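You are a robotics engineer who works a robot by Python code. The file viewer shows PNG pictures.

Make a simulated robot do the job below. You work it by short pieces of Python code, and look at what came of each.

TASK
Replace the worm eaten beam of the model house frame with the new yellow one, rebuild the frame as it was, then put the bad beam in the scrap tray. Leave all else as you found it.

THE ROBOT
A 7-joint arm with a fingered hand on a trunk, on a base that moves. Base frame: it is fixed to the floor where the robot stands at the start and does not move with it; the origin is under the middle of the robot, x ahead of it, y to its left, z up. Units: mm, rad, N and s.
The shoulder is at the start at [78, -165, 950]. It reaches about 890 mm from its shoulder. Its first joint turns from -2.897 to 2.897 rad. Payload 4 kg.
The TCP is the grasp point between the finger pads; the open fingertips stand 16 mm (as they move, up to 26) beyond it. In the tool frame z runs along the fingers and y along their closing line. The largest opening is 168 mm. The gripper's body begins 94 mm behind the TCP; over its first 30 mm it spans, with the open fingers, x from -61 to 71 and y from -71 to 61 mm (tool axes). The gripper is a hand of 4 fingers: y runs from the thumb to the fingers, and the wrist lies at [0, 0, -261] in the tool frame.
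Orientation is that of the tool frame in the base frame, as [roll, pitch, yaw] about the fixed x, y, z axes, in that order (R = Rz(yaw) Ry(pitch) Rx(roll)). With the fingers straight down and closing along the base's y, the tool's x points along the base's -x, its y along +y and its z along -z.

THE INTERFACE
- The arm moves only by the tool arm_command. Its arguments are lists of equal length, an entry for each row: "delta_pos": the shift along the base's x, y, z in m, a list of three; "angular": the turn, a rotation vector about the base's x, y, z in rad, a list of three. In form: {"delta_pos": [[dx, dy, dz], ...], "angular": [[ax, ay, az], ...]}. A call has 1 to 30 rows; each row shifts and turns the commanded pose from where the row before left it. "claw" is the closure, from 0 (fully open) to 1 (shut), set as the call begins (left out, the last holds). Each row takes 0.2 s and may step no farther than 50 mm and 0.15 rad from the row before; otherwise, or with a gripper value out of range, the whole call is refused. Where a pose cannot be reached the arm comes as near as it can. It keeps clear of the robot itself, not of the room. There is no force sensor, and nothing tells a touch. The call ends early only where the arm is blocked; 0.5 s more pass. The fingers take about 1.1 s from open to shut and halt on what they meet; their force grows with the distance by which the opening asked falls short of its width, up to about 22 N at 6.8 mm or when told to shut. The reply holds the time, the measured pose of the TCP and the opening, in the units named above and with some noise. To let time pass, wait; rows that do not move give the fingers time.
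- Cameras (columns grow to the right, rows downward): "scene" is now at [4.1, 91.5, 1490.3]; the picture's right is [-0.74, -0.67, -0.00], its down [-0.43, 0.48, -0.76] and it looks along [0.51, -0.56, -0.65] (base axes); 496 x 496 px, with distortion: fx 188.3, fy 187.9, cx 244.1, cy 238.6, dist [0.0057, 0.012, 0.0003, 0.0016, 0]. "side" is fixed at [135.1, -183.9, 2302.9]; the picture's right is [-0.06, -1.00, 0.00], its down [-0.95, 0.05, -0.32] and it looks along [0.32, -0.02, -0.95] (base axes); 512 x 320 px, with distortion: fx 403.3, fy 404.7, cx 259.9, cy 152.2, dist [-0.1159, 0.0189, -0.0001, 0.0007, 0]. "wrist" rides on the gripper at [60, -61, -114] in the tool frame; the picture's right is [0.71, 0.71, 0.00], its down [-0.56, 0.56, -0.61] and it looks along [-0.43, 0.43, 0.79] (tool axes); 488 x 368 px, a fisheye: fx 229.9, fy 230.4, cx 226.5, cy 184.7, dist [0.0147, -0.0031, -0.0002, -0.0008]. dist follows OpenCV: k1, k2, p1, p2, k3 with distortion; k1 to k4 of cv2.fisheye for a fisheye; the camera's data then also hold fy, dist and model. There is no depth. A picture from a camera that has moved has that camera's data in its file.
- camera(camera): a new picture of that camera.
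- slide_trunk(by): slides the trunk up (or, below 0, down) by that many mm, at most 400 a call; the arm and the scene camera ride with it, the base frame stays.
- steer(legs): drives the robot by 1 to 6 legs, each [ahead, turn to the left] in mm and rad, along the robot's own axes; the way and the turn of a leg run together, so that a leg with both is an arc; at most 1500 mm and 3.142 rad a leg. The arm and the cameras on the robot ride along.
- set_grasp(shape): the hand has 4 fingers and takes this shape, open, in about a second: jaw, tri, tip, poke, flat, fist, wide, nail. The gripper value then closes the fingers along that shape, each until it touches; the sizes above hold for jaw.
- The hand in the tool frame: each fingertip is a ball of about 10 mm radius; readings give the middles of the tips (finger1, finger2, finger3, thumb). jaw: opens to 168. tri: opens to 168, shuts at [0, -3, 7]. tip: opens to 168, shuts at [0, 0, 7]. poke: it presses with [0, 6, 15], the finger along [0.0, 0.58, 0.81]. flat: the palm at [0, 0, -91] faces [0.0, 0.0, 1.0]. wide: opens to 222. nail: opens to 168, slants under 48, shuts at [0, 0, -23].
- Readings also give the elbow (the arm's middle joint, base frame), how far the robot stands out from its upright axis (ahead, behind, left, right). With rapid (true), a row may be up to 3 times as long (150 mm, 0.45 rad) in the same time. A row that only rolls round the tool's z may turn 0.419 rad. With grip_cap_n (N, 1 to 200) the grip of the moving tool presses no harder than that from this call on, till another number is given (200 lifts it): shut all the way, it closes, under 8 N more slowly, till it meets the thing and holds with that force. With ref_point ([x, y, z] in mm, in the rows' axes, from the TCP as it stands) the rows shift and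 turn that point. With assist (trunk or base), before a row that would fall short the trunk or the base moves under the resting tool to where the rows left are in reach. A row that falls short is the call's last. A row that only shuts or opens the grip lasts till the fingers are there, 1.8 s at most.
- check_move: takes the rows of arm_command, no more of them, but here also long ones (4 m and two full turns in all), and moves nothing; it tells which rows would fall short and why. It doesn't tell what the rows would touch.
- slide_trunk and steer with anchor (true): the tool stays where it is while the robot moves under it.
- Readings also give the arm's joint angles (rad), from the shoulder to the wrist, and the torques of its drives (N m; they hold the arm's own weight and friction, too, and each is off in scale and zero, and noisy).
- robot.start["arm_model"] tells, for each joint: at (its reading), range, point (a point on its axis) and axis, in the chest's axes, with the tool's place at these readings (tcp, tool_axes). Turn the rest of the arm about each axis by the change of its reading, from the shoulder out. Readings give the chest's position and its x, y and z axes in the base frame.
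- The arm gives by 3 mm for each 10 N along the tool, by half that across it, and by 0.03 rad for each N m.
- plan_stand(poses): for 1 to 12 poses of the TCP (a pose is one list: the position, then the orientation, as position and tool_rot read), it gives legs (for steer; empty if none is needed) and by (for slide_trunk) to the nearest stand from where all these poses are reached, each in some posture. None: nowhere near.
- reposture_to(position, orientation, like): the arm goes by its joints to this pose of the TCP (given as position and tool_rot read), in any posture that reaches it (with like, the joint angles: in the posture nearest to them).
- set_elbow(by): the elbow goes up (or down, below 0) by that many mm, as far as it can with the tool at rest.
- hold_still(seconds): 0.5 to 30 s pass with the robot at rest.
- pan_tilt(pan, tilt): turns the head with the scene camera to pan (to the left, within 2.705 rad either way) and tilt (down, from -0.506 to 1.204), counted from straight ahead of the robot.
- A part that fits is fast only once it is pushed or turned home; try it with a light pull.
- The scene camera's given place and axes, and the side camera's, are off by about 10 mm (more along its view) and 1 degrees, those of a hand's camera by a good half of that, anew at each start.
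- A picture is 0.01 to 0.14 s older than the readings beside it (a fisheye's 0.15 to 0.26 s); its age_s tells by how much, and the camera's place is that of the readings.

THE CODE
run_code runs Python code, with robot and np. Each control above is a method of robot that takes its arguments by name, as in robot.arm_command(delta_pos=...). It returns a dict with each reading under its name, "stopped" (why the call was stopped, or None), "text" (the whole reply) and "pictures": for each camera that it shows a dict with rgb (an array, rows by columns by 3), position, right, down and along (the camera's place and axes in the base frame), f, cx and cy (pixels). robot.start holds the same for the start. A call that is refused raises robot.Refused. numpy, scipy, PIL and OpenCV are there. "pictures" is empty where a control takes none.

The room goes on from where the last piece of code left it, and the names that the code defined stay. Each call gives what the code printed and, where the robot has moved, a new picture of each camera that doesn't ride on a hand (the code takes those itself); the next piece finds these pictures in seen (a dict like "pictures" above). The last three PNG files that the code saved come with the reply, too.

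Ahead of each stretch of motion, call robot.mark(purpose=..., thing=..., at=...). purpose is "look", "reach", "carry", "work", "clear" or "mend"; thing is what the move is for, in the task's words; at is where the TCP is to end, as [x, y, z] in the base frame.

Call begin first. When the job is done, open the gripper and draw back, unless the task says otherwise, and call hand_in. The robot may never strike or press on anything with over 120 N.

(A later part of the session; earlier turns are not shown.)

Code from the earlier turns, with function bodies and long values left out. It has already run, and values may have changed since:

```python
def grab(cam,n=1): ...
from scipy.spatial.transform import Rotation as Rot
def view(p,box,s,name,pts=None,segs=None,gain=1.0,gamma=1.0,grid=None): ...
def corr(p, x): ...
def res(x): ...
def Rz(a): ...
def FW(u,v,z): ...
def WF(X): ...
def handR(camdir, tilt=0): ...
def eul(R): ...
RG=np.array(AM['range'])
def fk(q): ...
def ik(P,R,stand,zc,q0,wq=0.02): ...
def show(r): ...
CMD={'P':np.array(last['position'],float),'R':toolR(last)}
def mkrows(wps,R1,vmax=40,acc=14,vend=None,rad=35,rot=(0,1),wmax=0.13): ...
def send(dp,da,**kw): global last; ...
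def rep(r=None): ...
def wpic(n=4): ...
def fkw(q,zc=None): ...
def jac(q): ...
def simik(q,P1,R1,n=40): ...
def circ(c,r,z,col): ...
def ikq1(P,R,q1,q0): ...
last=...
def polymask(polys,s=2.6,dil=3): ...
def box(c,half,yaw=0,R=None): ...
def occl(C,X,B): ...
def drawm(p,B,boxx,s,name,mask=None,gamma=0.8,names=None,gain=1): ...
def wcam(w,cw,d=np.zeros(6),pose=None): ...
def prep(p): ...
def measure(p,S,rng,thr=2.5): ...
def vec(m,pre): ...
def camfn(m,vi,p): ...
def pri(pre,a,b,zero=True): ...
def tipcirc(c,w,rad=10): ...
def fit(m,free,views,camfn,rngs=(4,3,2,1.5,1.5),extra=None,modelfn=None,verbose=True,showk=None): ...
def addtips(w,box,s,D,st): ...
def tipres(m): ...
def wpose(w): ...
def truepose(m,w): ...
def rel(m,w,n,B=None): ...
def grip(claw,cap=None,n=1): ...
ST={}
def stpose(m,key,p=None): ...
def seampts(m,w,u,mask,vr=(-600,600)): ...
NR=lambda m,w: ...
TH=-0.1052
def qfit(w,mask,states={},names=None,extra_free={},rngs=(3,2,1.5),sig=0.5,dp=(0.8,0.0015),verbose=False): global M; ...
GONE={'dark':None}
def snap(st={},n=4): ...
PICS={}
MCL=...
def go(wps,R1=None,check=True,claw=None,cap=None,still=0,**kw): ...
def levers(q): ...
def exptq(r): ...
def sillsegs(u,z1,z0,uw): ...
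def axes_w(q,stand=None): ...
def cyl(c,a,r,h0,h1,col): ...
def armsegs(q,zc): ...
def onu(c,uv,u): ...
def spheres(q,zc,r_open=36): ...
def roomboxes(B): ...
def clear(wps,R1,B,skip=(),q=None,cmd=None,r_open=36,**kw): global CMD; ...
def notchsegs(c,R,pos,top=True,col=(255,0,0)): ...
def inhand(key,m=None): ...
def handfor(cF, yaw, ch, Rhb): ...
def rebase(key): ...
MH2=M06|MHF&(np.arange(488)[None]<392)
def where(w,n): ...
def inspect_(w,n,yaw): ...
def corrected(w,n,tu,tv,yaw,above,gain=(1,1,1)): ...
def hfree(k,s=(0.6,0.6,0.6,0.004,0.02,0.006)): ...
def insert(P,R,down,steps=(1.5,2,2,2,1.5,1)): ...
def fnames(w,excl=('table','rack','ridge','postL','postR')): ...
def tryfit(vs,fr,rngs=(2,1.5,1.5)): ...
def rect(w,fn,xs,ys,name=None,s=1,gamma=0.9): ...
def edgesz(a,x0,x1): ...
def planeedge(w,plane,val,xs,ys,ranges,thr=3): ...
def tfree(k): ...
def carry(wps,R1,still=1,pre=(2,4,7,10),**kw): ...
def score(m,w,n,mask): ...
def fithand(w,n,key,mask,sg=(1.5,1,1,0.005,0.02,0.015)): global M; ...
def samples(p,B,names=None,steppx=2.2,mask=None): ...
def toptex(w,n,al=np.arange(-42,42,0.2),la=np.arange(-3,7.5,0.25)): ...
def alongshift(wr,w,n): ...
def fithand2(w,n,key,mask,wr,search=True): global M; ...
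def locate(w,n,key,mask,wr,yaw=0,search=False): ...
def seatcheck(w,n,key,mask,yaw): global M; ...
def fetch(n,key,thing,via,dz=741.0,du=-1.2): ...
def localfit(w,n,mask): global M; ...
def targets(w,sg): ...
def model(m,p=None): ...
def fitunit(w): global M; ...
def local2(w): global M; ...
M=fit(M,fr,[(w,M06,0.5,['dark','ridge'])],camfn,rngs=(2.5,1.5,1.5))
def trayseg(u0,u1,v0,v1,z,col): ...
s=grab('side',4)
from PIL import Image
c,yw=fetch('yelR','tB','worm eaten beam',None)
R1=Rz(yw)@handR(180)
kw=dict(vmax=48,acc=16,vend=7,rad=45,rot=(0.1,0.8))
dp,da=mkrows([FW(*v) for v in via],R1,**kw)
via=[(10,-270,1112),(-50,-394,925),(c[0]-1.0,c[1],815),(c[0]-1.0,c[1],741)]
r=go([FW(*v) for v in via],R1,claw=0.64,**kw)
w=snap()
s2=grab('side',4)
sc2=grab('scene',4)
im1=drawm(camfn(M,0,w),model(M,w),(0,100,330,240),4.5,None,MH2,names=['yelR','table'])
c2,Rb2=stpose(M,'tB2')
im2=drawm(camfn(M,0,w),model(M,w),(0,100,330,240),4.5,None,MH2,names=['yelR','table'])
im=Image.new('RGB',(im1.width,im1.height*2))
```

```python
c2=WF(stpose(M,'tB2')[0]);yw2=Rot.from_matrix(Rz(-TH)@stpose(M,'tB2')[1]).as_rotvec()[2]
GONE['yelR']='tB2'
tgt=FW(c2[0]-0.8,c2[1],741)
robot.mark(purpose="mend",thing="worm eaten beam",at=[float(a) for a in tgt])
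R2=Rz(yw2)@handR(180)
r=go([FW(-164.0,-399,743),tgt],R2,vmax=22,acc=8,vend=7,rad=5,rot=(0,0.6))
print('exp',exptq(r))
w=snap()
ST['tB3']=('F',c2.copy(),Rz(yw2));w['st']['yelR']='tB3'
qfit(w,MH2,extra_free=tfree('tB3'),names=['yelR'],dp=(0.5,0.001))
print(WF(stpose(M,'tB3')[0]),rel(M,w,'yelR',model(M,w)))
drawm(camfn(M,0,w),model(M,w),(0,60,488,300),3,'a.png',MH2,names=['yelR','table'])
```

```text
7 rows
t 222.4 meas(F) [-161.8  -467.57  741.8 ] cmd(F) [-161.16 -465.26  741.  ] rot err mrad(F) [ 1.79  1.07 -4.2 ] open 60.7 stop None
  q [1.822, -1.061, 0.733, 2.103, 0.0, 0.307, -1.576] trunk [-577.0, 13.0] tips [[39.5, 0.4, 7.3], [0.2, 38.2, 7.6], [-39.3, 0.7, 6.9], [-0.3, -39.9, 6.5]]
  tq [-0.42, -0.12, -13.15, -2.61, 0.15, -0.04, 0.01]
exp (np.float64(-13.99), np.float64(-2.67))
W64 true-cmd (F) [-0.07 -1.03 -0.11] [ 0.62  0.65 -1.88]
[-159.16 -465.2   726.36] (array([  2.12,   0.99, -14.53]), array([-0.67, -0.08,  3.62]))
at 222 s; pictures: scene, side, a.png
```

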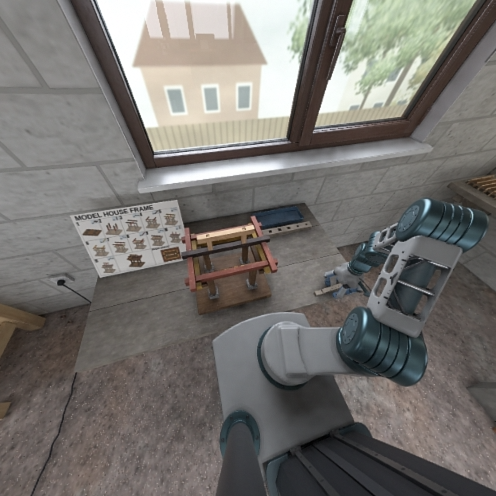

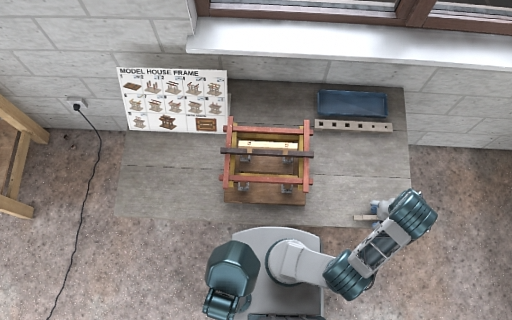

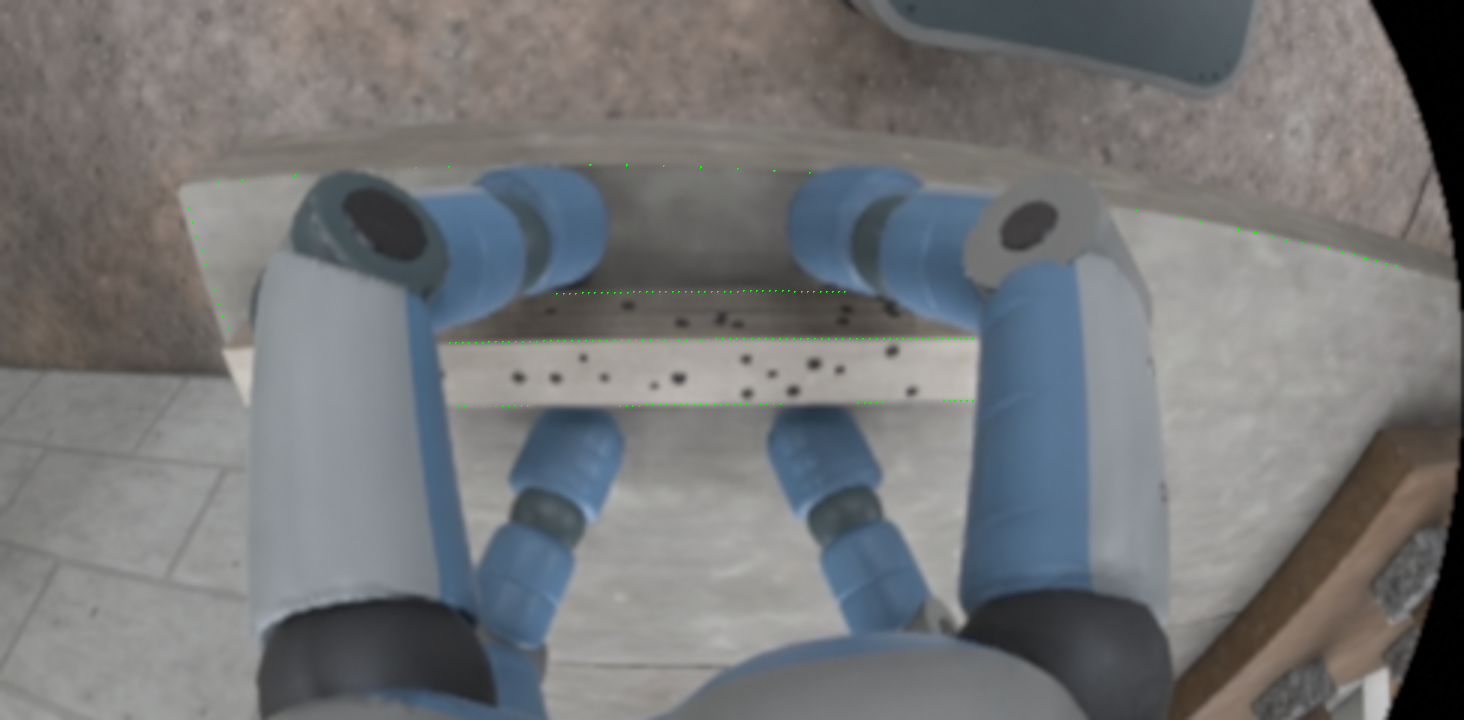

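```python
robot.mark(purpose="reach",thing="worm eaten beam",at=[float(a) for a in CMD['P']])
r=grip(1.0,9)
B=model(M,{'st':GONE})
for tl,uu in ((4,322),(6,322),(8,322)):
    R3=handR(180,tl)
    q,cm=clear([FW(-100,-440,800),FW(200,-365,815),FW(uu,-358,800)],R3,B,skip=('yelR',),r_open=17,vmax=45,acc=14,rad=60,rot=(0.1,0.9))
    clear([FW(uu,-358,744)],R3,B,skip=('yelR','tray'),q=q,cmd=cm,r_open=34,vmax=12,acc=6)
```

```text
t 224.2 meas(F) [-161.94 -467.19  741.6 ] cmd(F) [-161.16 -465.26  741.  ] rot err mrad(F) [ 0.92  1.87 -4.2 ] open 29.2 stop None
  q [1.822, -1.063, 0.733, 2.105, 0.002, 0.304, -1.573] trunk [-577.0, 13.0] tips [[23.2, 0.2, 6.0], [-1.1, 23.5, 6.1], [-23.0, -0.2, 5.4], [-0.2, -22.7, 6.0]]
15 rows; q [ 0.51 -0.12  1.44  0.37 -0.08  1.26 -1.07] margin [1.05 1.26 0.62 0.34 1.38 0.74 1.44]
   {'rack': (np.float64(39.5), 'tip', [258.0, -362.0, 808.0]), 'tray': (np.float64(30.7), 'tip', [322.0, -358.0, 800.0]), 'sill': (np.float64(28.5), 'neck', [322.0, -358.0, 800.0]), 'redR': (np.float64(25.7), 'link1', [322.0, -358.0, 800.0])}
7 rows; q [ 0.18  0.31  1.74 -0.   -0.11  1.34 -1.15] margin [ 2.22  2.05  0.32 -0.04  1.36  0.66  1.85]
   {'sill': (np.float64(28.1), 'j6', [322.0, -358.0, 777.0]), 'redR': (np.float64(6.5), 'link1', [322.0, -358.0, 744.0]), 'new': (np.float64(30.1), 'link1', [322.0, -358.0, 744.0]), 'rack': (np.float64(19.3), 'tip', [322.0, -358.0, 747.0]), 'dark': (np.float64(3.1), 'elbow', [322.0, -358.0, 744.0]), 'redN': (np.float64(29.2), 'upper', [322.0, -358.0, 744.0]), 'redF': (np.float64(24.7), 'elbow', [322.0, -358.0, 744.0]), 'yelF': (np.float64(41.5), 'elbow', [322.0, -358.0, 744.0])}
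15 rows; q [ 0.63 -0.27  1.36  0.53 -0.09  1.15 -1.05] margin [1.05 1.26 0.7  0.46 1.38 0.86 1.44]
   {'rack': (np.float64(39.1), 'tip', [258.0, -362.0, 808.0]), 'tray': (np.float64(30.2), 'tip', [322.0, -358.0, 800.0]), 'sill': (np.float64(34.8), 'neck', [322.0, -358.0, 800.0]), 'redR': (np.float64(40.9), 'link1', [322.0, -358.0, 800.0])}
7 rows; q [ 0.54 -0.17  1.52  0.42 -0.08  1.1  -1.07] margin [2.24 2.08 0.54 0.38 1.38 0.86 1.93]
   {'sill': (np.float64(35.6), 'neck', [322.0, -358.0, 797.0]), 'redR': (np.float64(30.3), 'link1', [322.0, -358.0, 744.0]), 'rack': (np.float64(31.1), 'kn', [322.0, -358.0, 744.0])}
15 rows; q [ 0.7  -0.36  1.31  0.64 -0.09  1.06 -1.03] margin [1.05 1.26 0.75 0.46 1.37 0.94 1.44]
   {'rack': (np.float64(38.7), 'tip', [258.0, -362.0, 808.0]), 'tray': (np.float64(29.8), 'tip', [322.0, -358.0, 800.0]), 'sill': (np.float64(41.3), 'neck', [322.0, -358.0, 800.0])}
7 rows; q [ 0.64 -0.29  1.45  0.56 -0.09  1.   -1.05] margin [2.17 2.   0.61 0.52 1.37 0.95 1.95]
   {'sill': (np.float64(42.0), 'neck', [322.0, -358.0, 797.0]), 'rack': (np.float64(29.0), 'kn', [322.0, -358.0, 744.0]), 'redR': (np.float64(43.5), 'link1', [322.0, -358.0, 744.0])}
at 224 s; pictures: scene, side
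```

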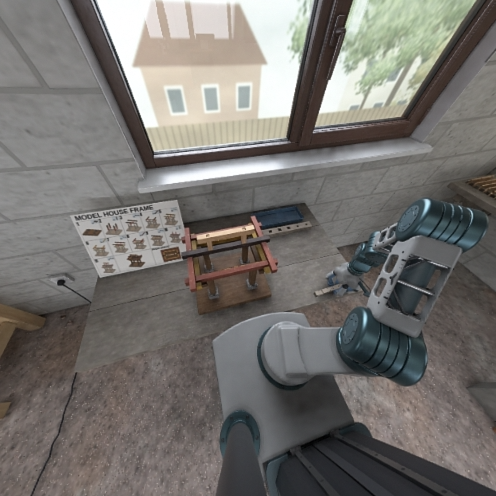

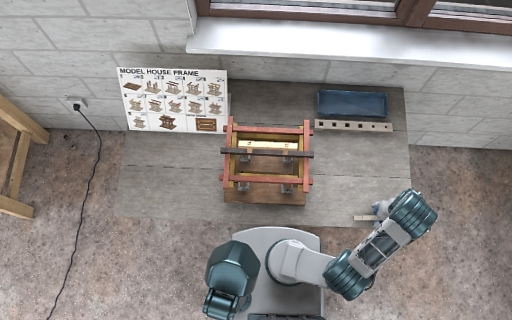

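```python
zc=last['chest position'][2]
for q in (np.array(last['joint angles']),):
    p,R,ps=fkw(q,zc);print(np.array([WF(x) for x in ps]).round(0),WF(p),last['elbow'],WF(np.array(last['elbow'])))
from scipy.optimize import least_squares
def ikq1(q1,P,R,q0):
    def f(x):
        p,Rr,ps=fkw(np.r_[q1,x],zc);return np.r_[(p-P)/100,Rot.from_matrix(Rr@R.T).as_rotvec()]
    s=least_squares(f,q0[1:],bounds=(RG[1:,0],RG[1:,1]));return np.r_[q1,s.x],s.cost
O=roomboxes(B)
def clr(q,r_open=34):
    best={}
    for sn,c,r in spheres(q,zc,r_open):
        for n,(bc,hf,Rb) in O.items():
            if n in('yelR','tray'): continue
            d=np.linalg.norm(np.maximum(abs(Rb.T@(c-bc))-hf,0))-r
            if d<best.get(n,(60,))[0]: best[n]=(round(float(d),1),sn)
    return best
for tl in (8,12,15):
    R3=handR(180,tl);P=FW(322,-360,747)
    for q1 in (0.2,0.4,0.6,0.8,1.0,1.2):
        q,cst=ikq1(q1,P,R3,np.array([0.64,-0.29,1.45,0.56,-0.09,1.,-1.05]))
        print(tl,q.round(2),'%.1e'%cst,WF(fkw(q,zc)[2][2]).round(),clr(q))
```

```text
[[-359.  -86.  935.]
 [-398. -247. 1015.]
 [-398. -247. 1095.]
 [-250. -385. 1266.]
 [-178. -451. 1075.]
 [-162. -466. 1003.]
 [-162. -467.  933.]] [-162.26 -466.84  742.53] [295.7, -599.9, 1263.4] [-247.31 -381.48 1263.4 ]
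8 [ 0.2   0.3   1.44  0.57 -0.12  1.01 -1.16] 2.0e-27 [-196. -117. 1095.] {'rack': (31.3, 'kn'), 'wall': (56.6, 'kn'), 'sill': (44.5, 'j6'), 'redR': (6.7, 'link1'), 'ridge': (56.9, 'upper'), 'dark': (56.0, 'upper'), 'brnR': (55.8, 'link1'), 'redN': (40.3, 'link1'), 'new': (30.7, 'link1')}
8 [ 0.4   0.03  1.39  0.67 -0.1   0.95 -1.12] 4.7e-19 [-205. -149. 1095.] {'rack': (31.3, 'kn'), 'wall': (56.6, 'kn'), 'sill': (45.1, 'j6'), 'redR': (15.7, 'link1'), 'redN': (49.3, 'link1'), 'new': (41.2, 'link1')}
8 [ 0.6  -0.23  1.42  0.6  -0.09  0.99 -1.07] 5.1e-19 [-221. -178. 1095.] {'rack': (31.3, 'kn'), 'wall': (56.6, 'kn'), 'sill': (46.0, 'j6'), 'redR': (37.4, 'link1')}
8 [ 0.8  -0.49  1.6   0.27 -0.09  1.13 -1.  ] 1.2e-04 [-242. -204. 1095.] {'rack': (30.1, 'kn'), 'wall': (57.7, 'kn'), 'sill': (51.1, 'j6')}
8 [ 1.   -0.74  1.6   0.26 -0.06  1.06 -0.97] 3.8e-03 [-267. -225. 1095.] {'rack': (24.5, 'kn')}
8 [ 1.2  -0.98  1.61  0.26 -0.04  0.96 -0.95] 1.7e-02 [-297. -240. 1095.] {'rack': (17.1, 'kn')}
12 [ 0.2   0.32  1.32  0.82 -0.15  0.81 -1.17] 5.4e-30 [-196. -117. 1095.] {'rack': (27.1, 'kn'), 'wall': (59.9, 'kn'), 'redR': (6.7, 'link1'), 'brnR': (55.8, 'link1'), 'redN': (40.3, 'link1'), 'new': (30.7, 'link1')}
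12 [ 0.4   0.05  1.28  0.89 -0.12  0.77 -1.13] 4.4e-21 [-205. -149. 1095.] {'rack': (27.1, 'kn'), 'wall': (59.9, 'kn'), 'redR': (15.7, 'link1'), 'redN': (49.3, 'link1'), 'new': (41.2, 'link1')}
12 [ 0.6  -0.22  1.3   0.85 -0.11  0.79 -1.07] 1.4e-27 [-221. -178. 1095.] {'rack': (27.1, 'kn'), 'wall': (59.9, 'kn'), 'redR': (37.4, 'link1')}
12 [ 0.8  -0.48  1.39  0.68 -0.1   0.87 -1.01] 1.0e-26 [-242. -204. 1095.] {'rack': (27.1, 'kn'), 'wall': (59.9, 'kn')}
12 [ 1.   -0.73  1.6   0.27 -0.1   1.04 -0.95] 3.3e-04 [-267. -225. 1095.] {'rack': (25.2, 'kn')}
12 [ 1.2  -0.97  1.61  0.26 -0.07  0.95 -0.94] 7.4e-03 [-297. -240. 1095.] {'rack': (17.7, 'kn')}
15 [ 0.2   0.33  1.26  0.95 -0.17  0.7  -1.18] 6.1e-30 [-196. -117. 1095.] {'rack': (24.0, 'kn'), 'redR': (6.7, 'link1'), 'brnR': (55.8, 'link1'), 'redN': (40.3, 'link1'), 'new': (30.7, 'link1')}
15 [ 0.4   0.06  1.23  1.01 -0.14  0.66 -1.14] 1.6e-21 [-205. -149. 1095.] {'rack': (24.0, 'kn'), 'redR': (15.7, 'link1'), 'redN': (49.3, 'link1'), 'new': (41.2, 'link1')}
15 [ 0.6  -0.2   1.25  0.98 -0.12  0.67 -1.08] 4.9e-29 [-221. -178. 1095.] {'rack': (24.0, 'kn'), 'redR': (37.4, 'link1')}
15 [ 0.8  -0.47  1.31  0.85 -0.11  0.73 -1.02] 6.4e-18 [-242. -204. 1095.] {'rack': (24.0, 'kn')}
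15 [ 1.   -0.72  1.46  0.54 -0.11  0.88 -0.96] 1.7e-21 [-267. -225. 1095.] {'rack': (24.0, 'kn')}
15 [ 1.2  -0.96  1.62  0.26 -0.09  0.93 -0.93] 2.8e-03 [-297. -240. 1095.] {'rack': (18.3, 'kn')}
at 224 s; pictures: none, as the robot has not moved
```

```python
for k,w_ in PICS.items():
    if 'cmd' in w_ and 'r' in w_:
        p=WF(w_['cmd'][0])
        if p[1]<-250: print(k,p.round(0),np.round(w_['r']['joint angles'],2))
R3=handR(180,12)
wps=[FW(-110,-445,800),FW(150,-375,815),FW(312,-360,800)]
q,cm=clear(wps,R3,B,skip=('yelR',),r_open=17,vmax=45,acc=14,rad=60,rot=(0.1,0.9))
clear([FW(322,-360,780),FW(322,-360,746)],R3,B,skip=('yelR','tray'),q=q,cmd=cm,r_open=34,vmax=12,acc=6)
dp,da=mkrows(wps+[FW(322,-360,746)],R3,vmax=45,acc=14,rad=60,rot=(0.1,0.8))
print(robot.check_move(delta_pos=dp.tolist(),angular=da.tolist())['text'])
```

```text
Traceback (most recent call last):
  File "code102", line 4, in <module>
    if p[1]<-250: print(k,p.round(0),np.round(w_['r']['joint angles'],2))
                                              ~~~~~~~^^^^^^^^^^^^^^^^
KeyError: 'joint angles'
at 224 s; pictures: none, as the robot has not moved
```

```python
print(type(PICS['W57']['r']),list(PICS['W57']['r'].keys())[:30])
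for k,w_ in PICS.items():
    if 'cmd' in w_ and 'r' in w_:
        p=WF(w_['cmd'][0])
        if p[1]<-250 and 'joint angles' in w_['r']: print(k,p.round(0),np.round(w_['r']['joint angles'],2))
R3=handR(180,12)
wps=[FW(-110,-445,800),FW(150,-375,815),FW(312,-360,800)]
q,cm=clear(wps,R3,B,skip=('yelR',),r_open=17,vmax=45,acc=14,rad=60,rot=(0.1,0.9))
clear([FW(322,-360,780),FW(322,-360,746)],R3,B,skip=('yelR','tray'),q=q,cmd=cm,r_open=34,vmax=12,acc=6)
dp,da=mkrows(wps+[FW(322,-360,746)],R3,vmax=45,acc=14,rad=60,rot=(0.1,0.8))
print(robot.check_move(delta_pos=dp.tolist(),angular=da.tolist())['text'])
```

```text
<class 'dict'> ['stopped', 'taken']
15 rows; q [ 0.85 -0.53  1.2   0.86 -0.1   0.88 -1.01] margin [1.05 1.26 0.86 0.45 1.37 1.12 1.44]
   {'rack': (np.float64(35.6), 'tip', [249.0, -366.0, 806.0]), 'tray': (np.float64(28.9), 'tip', [312.0, -360.0, 800.0])}
7 rows; q [ 0.76 -0.43  1.37  0.72 -0.1   0.85 -1.03] margin [2.02 1.83 0.69 0.69 1.36 1.12 1.98]
   {'rack': (np.float64(26.3), 'kn', [322.0, -360.0, 746.0])}
every row is in reach
fingertips at the last pose, as now bent (base frame): [[852.0, -621.0, 737.0], [883.0, -624.0, 744.0], [880.0, -657.0, 744.0], [849.0, -653.0, 737.0]]
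at 224 s; pictures: scene, side
```

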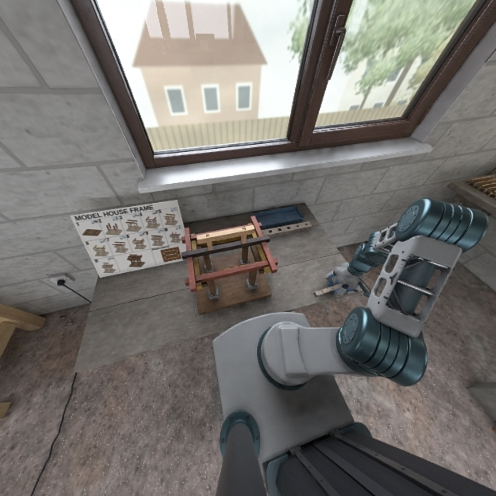

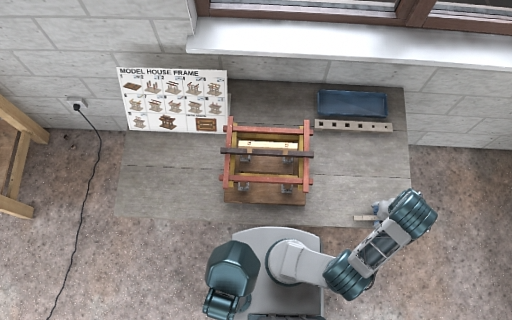

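```python
robot.mark(purpose="carry",thing="worm eaten beam to the scrap tray",at=[float(a) for a in FW(322,-360,746)])
wps=[FW(-140,-458,795),FW(150,-378,820),FW(285,-361,812),FW(316,-360,790)]
r=carry(wps,R3,vmax=42,acc=12,vend=9,rad=50,rot=(0.1,0.9))
ST['hB2']=('hand',np.array([0,1.0,-14.6]),np.eye(3))
w=snap({'yelR':'hB2'})
B=model(M,w)
Rf=Rz(TH)
B['tray']=(FW(325,-358.5,731),np.array([55,149.5,15.]),Rf)
drawm(camfn(M,0,w),B,(0,0,488,368),3,'a.png',MCL,names=['yelR','table','rack','tray'])
print(clr(np.array(r['joint angles']),17))
```

```text
21 rows
t 228.8 meas(F) [ 316.46 -361.07  791.1 ] cmd(F) [ 316. -360.  790.] rot err mrad(F) [-1.42  0.81  1.82] open 29.2 stop None
  q [0.831, -0.515, 1.241, 0.813, -0.094, 0.885, -1.014] trunk [-577.0, 13.0] tips [[22.3, 0.3, 5.8], [-1.1, 23.5, 6.1], [-23.0, -0.2, 5.4], [-0.2, -22.7, 6.0]]
  tq [-0.36, 0.59, -19.92, -6.68, 0.01, -0.31, -0.08] expected (np.float64(-20.3), np.float64(-5.99))
{'rack': (59.0, 'tip')}
at 229 s; pictures: scene, side, a.png
```

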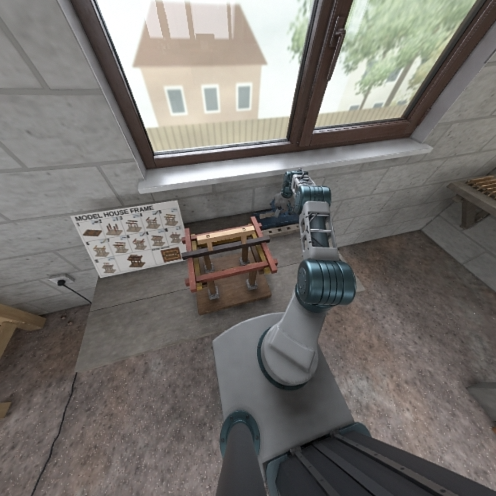

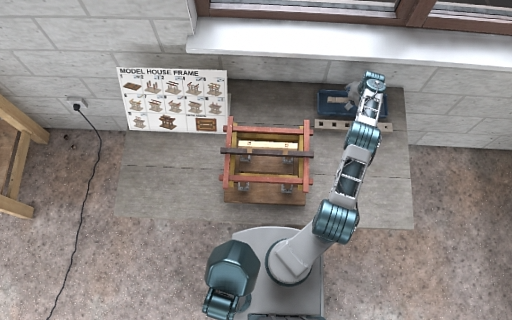

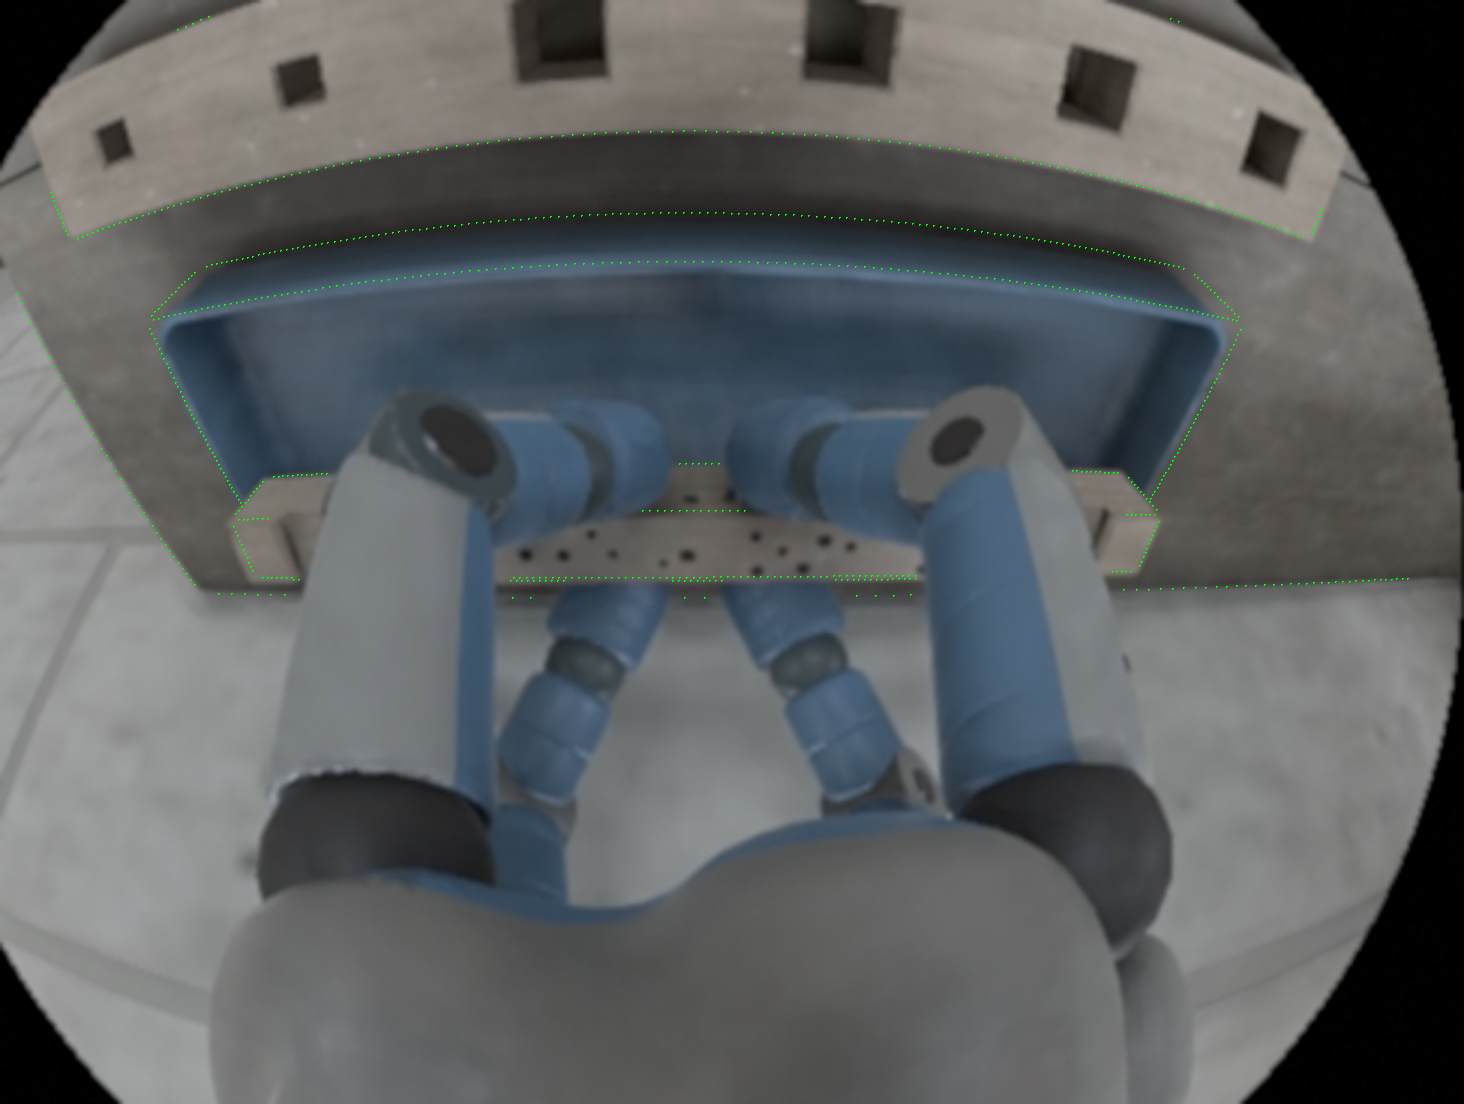

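```python
r=go([FW(326,-359,772),FW(328,-359,747)],None,vmax=13,acc=7,vend=3.5,rad=10,still=1)
print('exp',exptq(r));print(clr(np.array(r['joint angles']),35))
w=snap({'yelR':'hB2'})
B=model(M,w);B['tray']=(FW(325,-358.5,731),np.array([55,149.5,15.]),Rf)
drawm(camfn(M,0,w),B,(0,40,488,280),3,'a.png',MCL,names=['yelR','table','rack','tray'],gamma=0.7)
```

```text
8 rows
t 230.5 meas(F) [ 327.97 -359.55  747.1 ] cmd(F) [ 328. -359.  747.] rot err mrad(F) [-1.42  0.81  1.82] open 29.2 stop None
  q [0.73, -0.393, 1.391, 0.677, -0.099, 0.873, -1.031] trunk [-577.0, 13.0] tips [[22.3, 0.3, 5.8], [-1.1, 23.5, 6.1], [-23.0, -0.2, 5.4], [-0.2, -22.7, 6.0]]
  tq [0.39, -0.41, -20.98, -6.36, 0.01, -0.4, 0.0]
exp (np.float64(-20.51), np.float64(-5.96))
{'rack': (30.2, 'kn'), 'wall': (53.7, 'kn'), 'sill': (58.5, 'j6'), 'redR': (56.1, 'link1')}
at 231 s; pictures: scene, side, a.png
```

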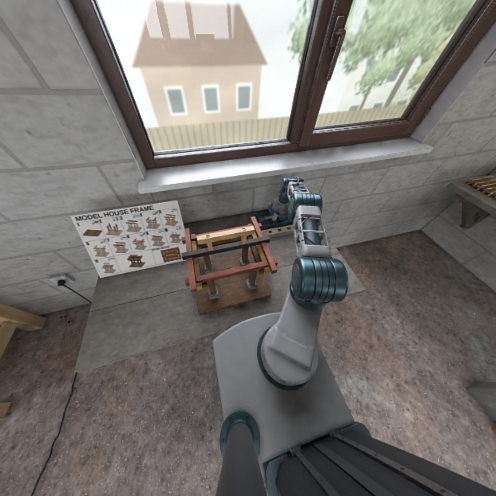

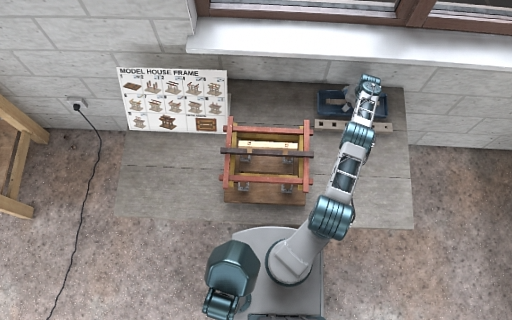

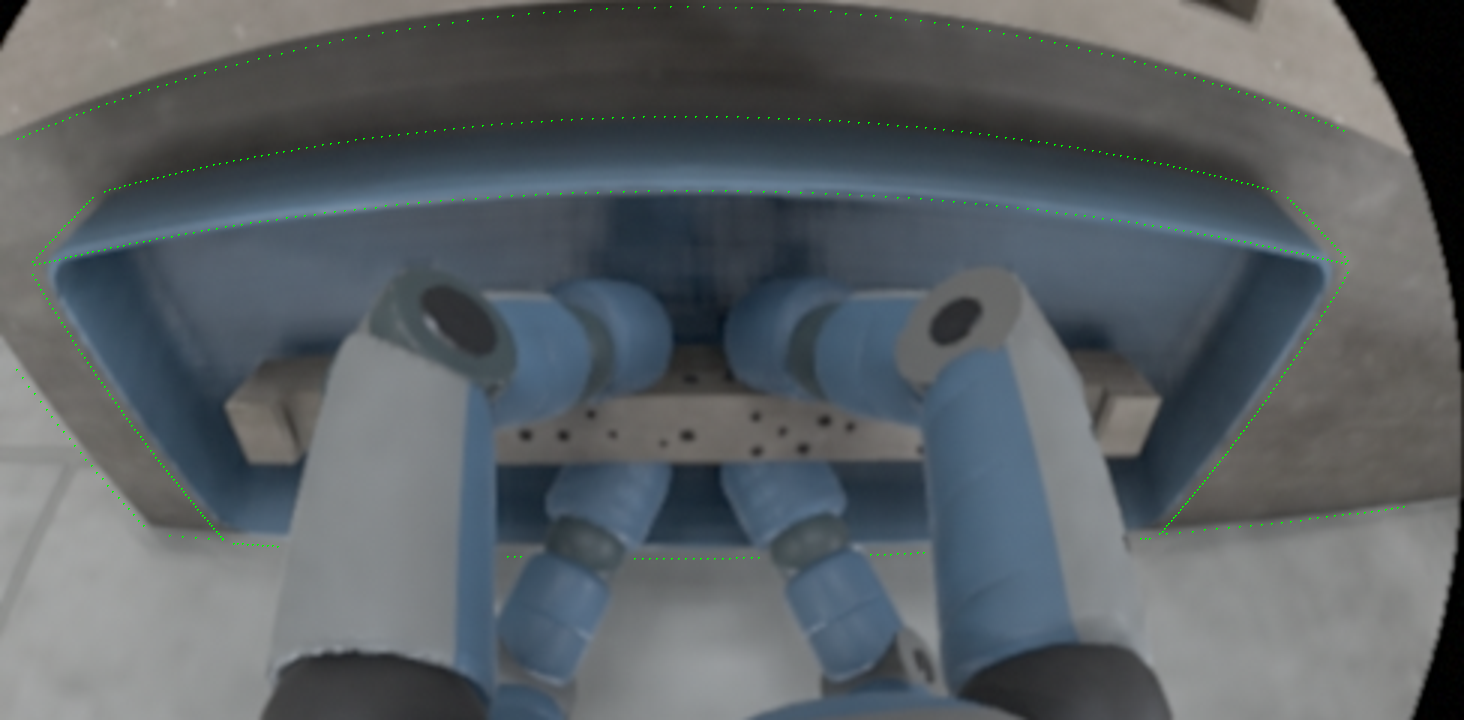

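```python
robot.mark(purpose="clear",thing="worm eaten beam in the scrap tray",at=[float(a) for a in FW(190,-375,900)])
r=grip(0.71)
print(r['joint torques'],exptq(r))
ST['tT']=('F',np.array([330.0,-358.0,729.0]),np.eye(3))
w=snap({'yelR':'tT'})
qfit(w,MH2,extra_free=hfree('tT',(4,4,2,0.002,0.01,0.02)),names=['yelR','rack'],dp=(0.5,0.001),rngs=(5,3,2,1.5))
print(WF(stpose(M,'tT')[0]),rel(M,w,'yelR',model(M,w)))
B=model(M,w);B['tray']=(FW(325,-358.5,731),np.array([55,149.5,15.]),Rf)
drawm(camfn(M,0,w),B,(0,40,488,280),3,'a.png',MH2,names=['yelR','table','rack'],gamma=0.7)
```

```text
t 231.5 meas(F) [ 327.99 -359.75  747.1 ] cmd(F) [ 328. -359.  747.] rot err mrad(F) [-2.85 -0.59  1.82] open 50.7 stop None
  q [0.728, -0.393, 1.391, 0.677, -0.099, 0.873, -1.031] trunk [-577.0, 13.0] tips [[34.0, -0.3, 7.2], [0.3, 34.5, 6.9], [-33.4, 0.2, 6.1], [-0.2, -34.4, 5.6]]
[0.04, -0.04, -20.39, -6.24, -0.07, -0.3, -0.04] (np.float64(-20.51), np.float64(-5.96))
W67 true-cmd (F) [0.9  0.26 0.14] [-2.5   0.6   4.82]
[ 330.55 -357.98  731.01] (array([ -1.73,   0.79, -16.12]), array([  3.27, 208.25,   9.64]))
at 232 s; pictures: scene, side, a.png
```

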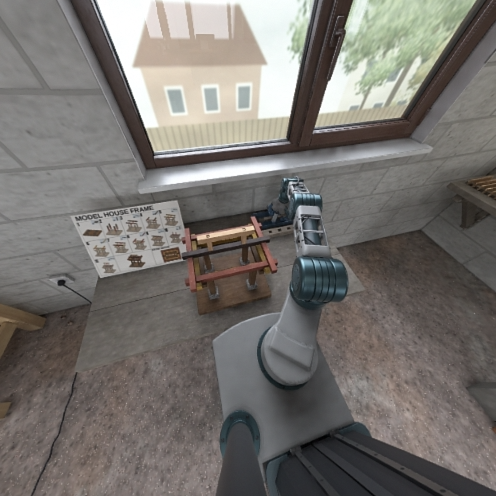

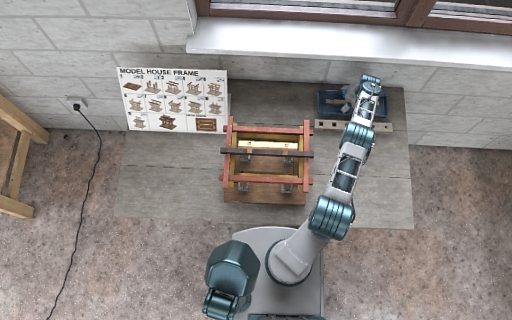

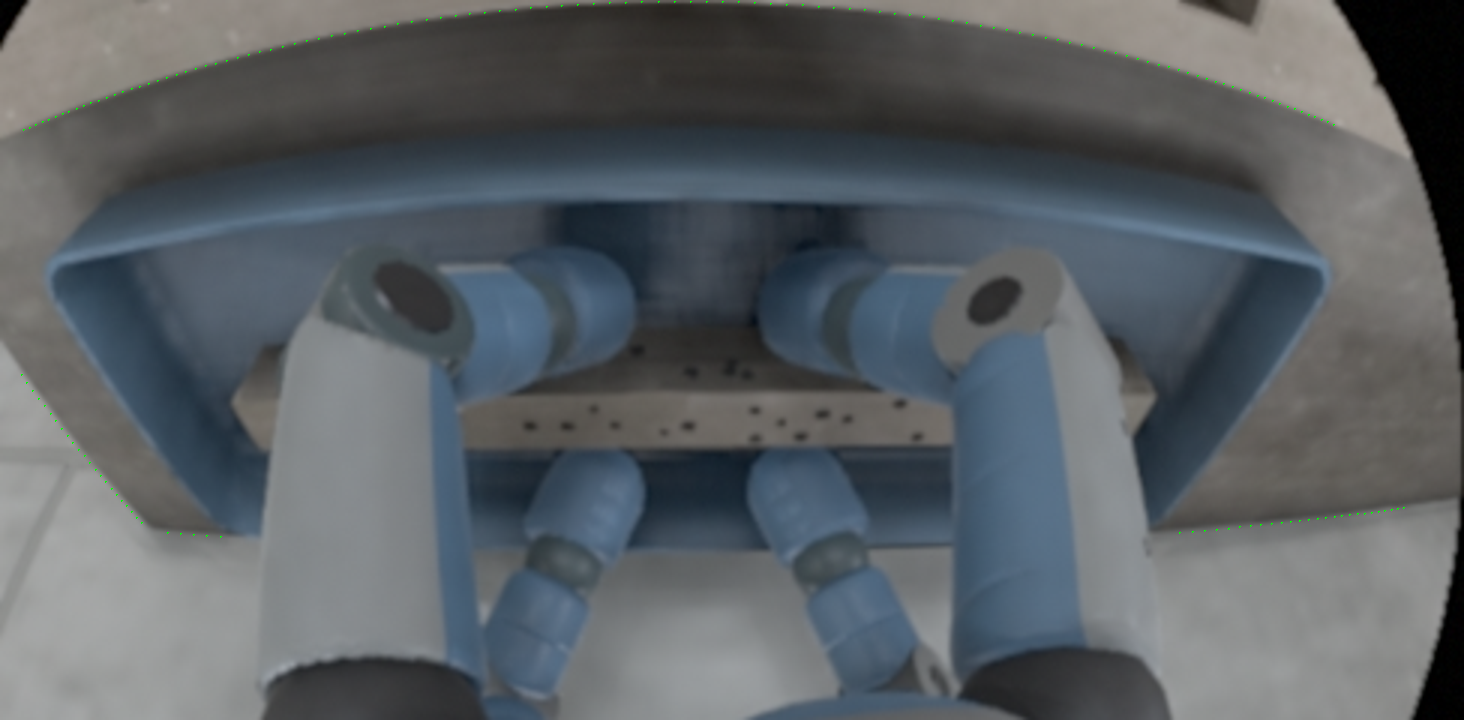

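```python
GONE['yelR']='tT'
B=model(M,{'st':GONE})
R4=handR(180,6)
q,cm=clear([FW(325,-359,768),FW(308,-360,815)],None,B,skip=('tray',),r_open=34,vmax=24,acc=8)
clear([FW(240,-375,870),FW(110,-400,900)],R4,B,q=q,cmd=cm,r_open=94,vmax=42,acc=14)
r=go([FW(325,-359,768),FW(308,-360,815)],None,vmax=24,acc=8,vend=20,rad=15)
robot.mark(purpose="clear",thing="scrap tray",at=[float(a) for a in FW(110,-400,900)])
r=go([FW(240,-375,870),FW(110,-400,900)],R4,claw=0.0,vmax=42,acc=14,rad=50)
w=snap()
s3=grab('side',4);sc3=grab('scene',4)
Image.fromarray(np.clip(w['rgb'],0,255).astype(np.uint8)).resize((1464,1104),Image.LANCZOS).save('a.png')
view(s3,(100,50,440,250),4.4,'b.png')
view(sc3,(60,170,380,350),4.6,'c.png',gamma=0.8)
```

```text
6 rows; q [ 0.87 -0.56  1.15  0.89 -0.1   0.89 -1.  ] margin [1.99 1.8  0.68 0.65 1.36 1.12 1.98]
   {'yelR': (np.float64(3.9), 'tip', [327.0, -359.0, 751.0]), 'rack': (np.float64(33.9), 'kn', [327.0, -359.0, 751.0])}
9 rows; q [ 1.34 -0.95  0.58  1.6  -0.06  0.86 -1.11] margin [1.52 1.4  0.93 0.89 1.37 1.11 1.89]
   {'rack': (np.float64(38.1), 'tip', [302.0, -361.0, 819.0]), 'tray': (np.float64(44.4), 'tip', [302.0, -361.0, 819.0])}
5 rows
t 233.0 meas(F) [ 309.03 -360.14  816.9 ] cmd(F) [ 308. -360.  815.] rot err mrad(F) [-2.85 -0.59  1.82] open 49.8 stop None
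  q [0.885, -0.576, 1.154, 0.883, -0.093, 0.902, -1.005] trunk [-577.0, 13.0] tips [[34.0, -0.3, 7.2], [0.3, 34.5, 6.9], [-33.4, 0.2, 6.1], [-0.2, -34.4, 5.6]]
  tq [-0.54, 0.27, -19.55, -6.79, -0.19, -0.22, -0.02]
9 rows
t 235.3 meas(F) [ 111.23 -399.13  898.9 ] cmd(F) [ 110. -400.  900.] rot err mrad(F) [-3.28 -3.82 -3.22] open 168.1 stop None
  q [1.333, -0.953, 0.569, 1.607, -0.054, 0.86, -1.108] trunk [-577.0, 13.0] tips [[93.6, 0.3, 7.3], [0.6, 94.0, 7.0], [-92.6, 0.3, 7.0], [0.6, -93.0, 7.0]]
  tq [-0.32, 0.61, -14.92, -6.15, -0.07, -0.07, -0.01]
at 235 s; pictures: scene, side, a.png, b.png, c.png
```

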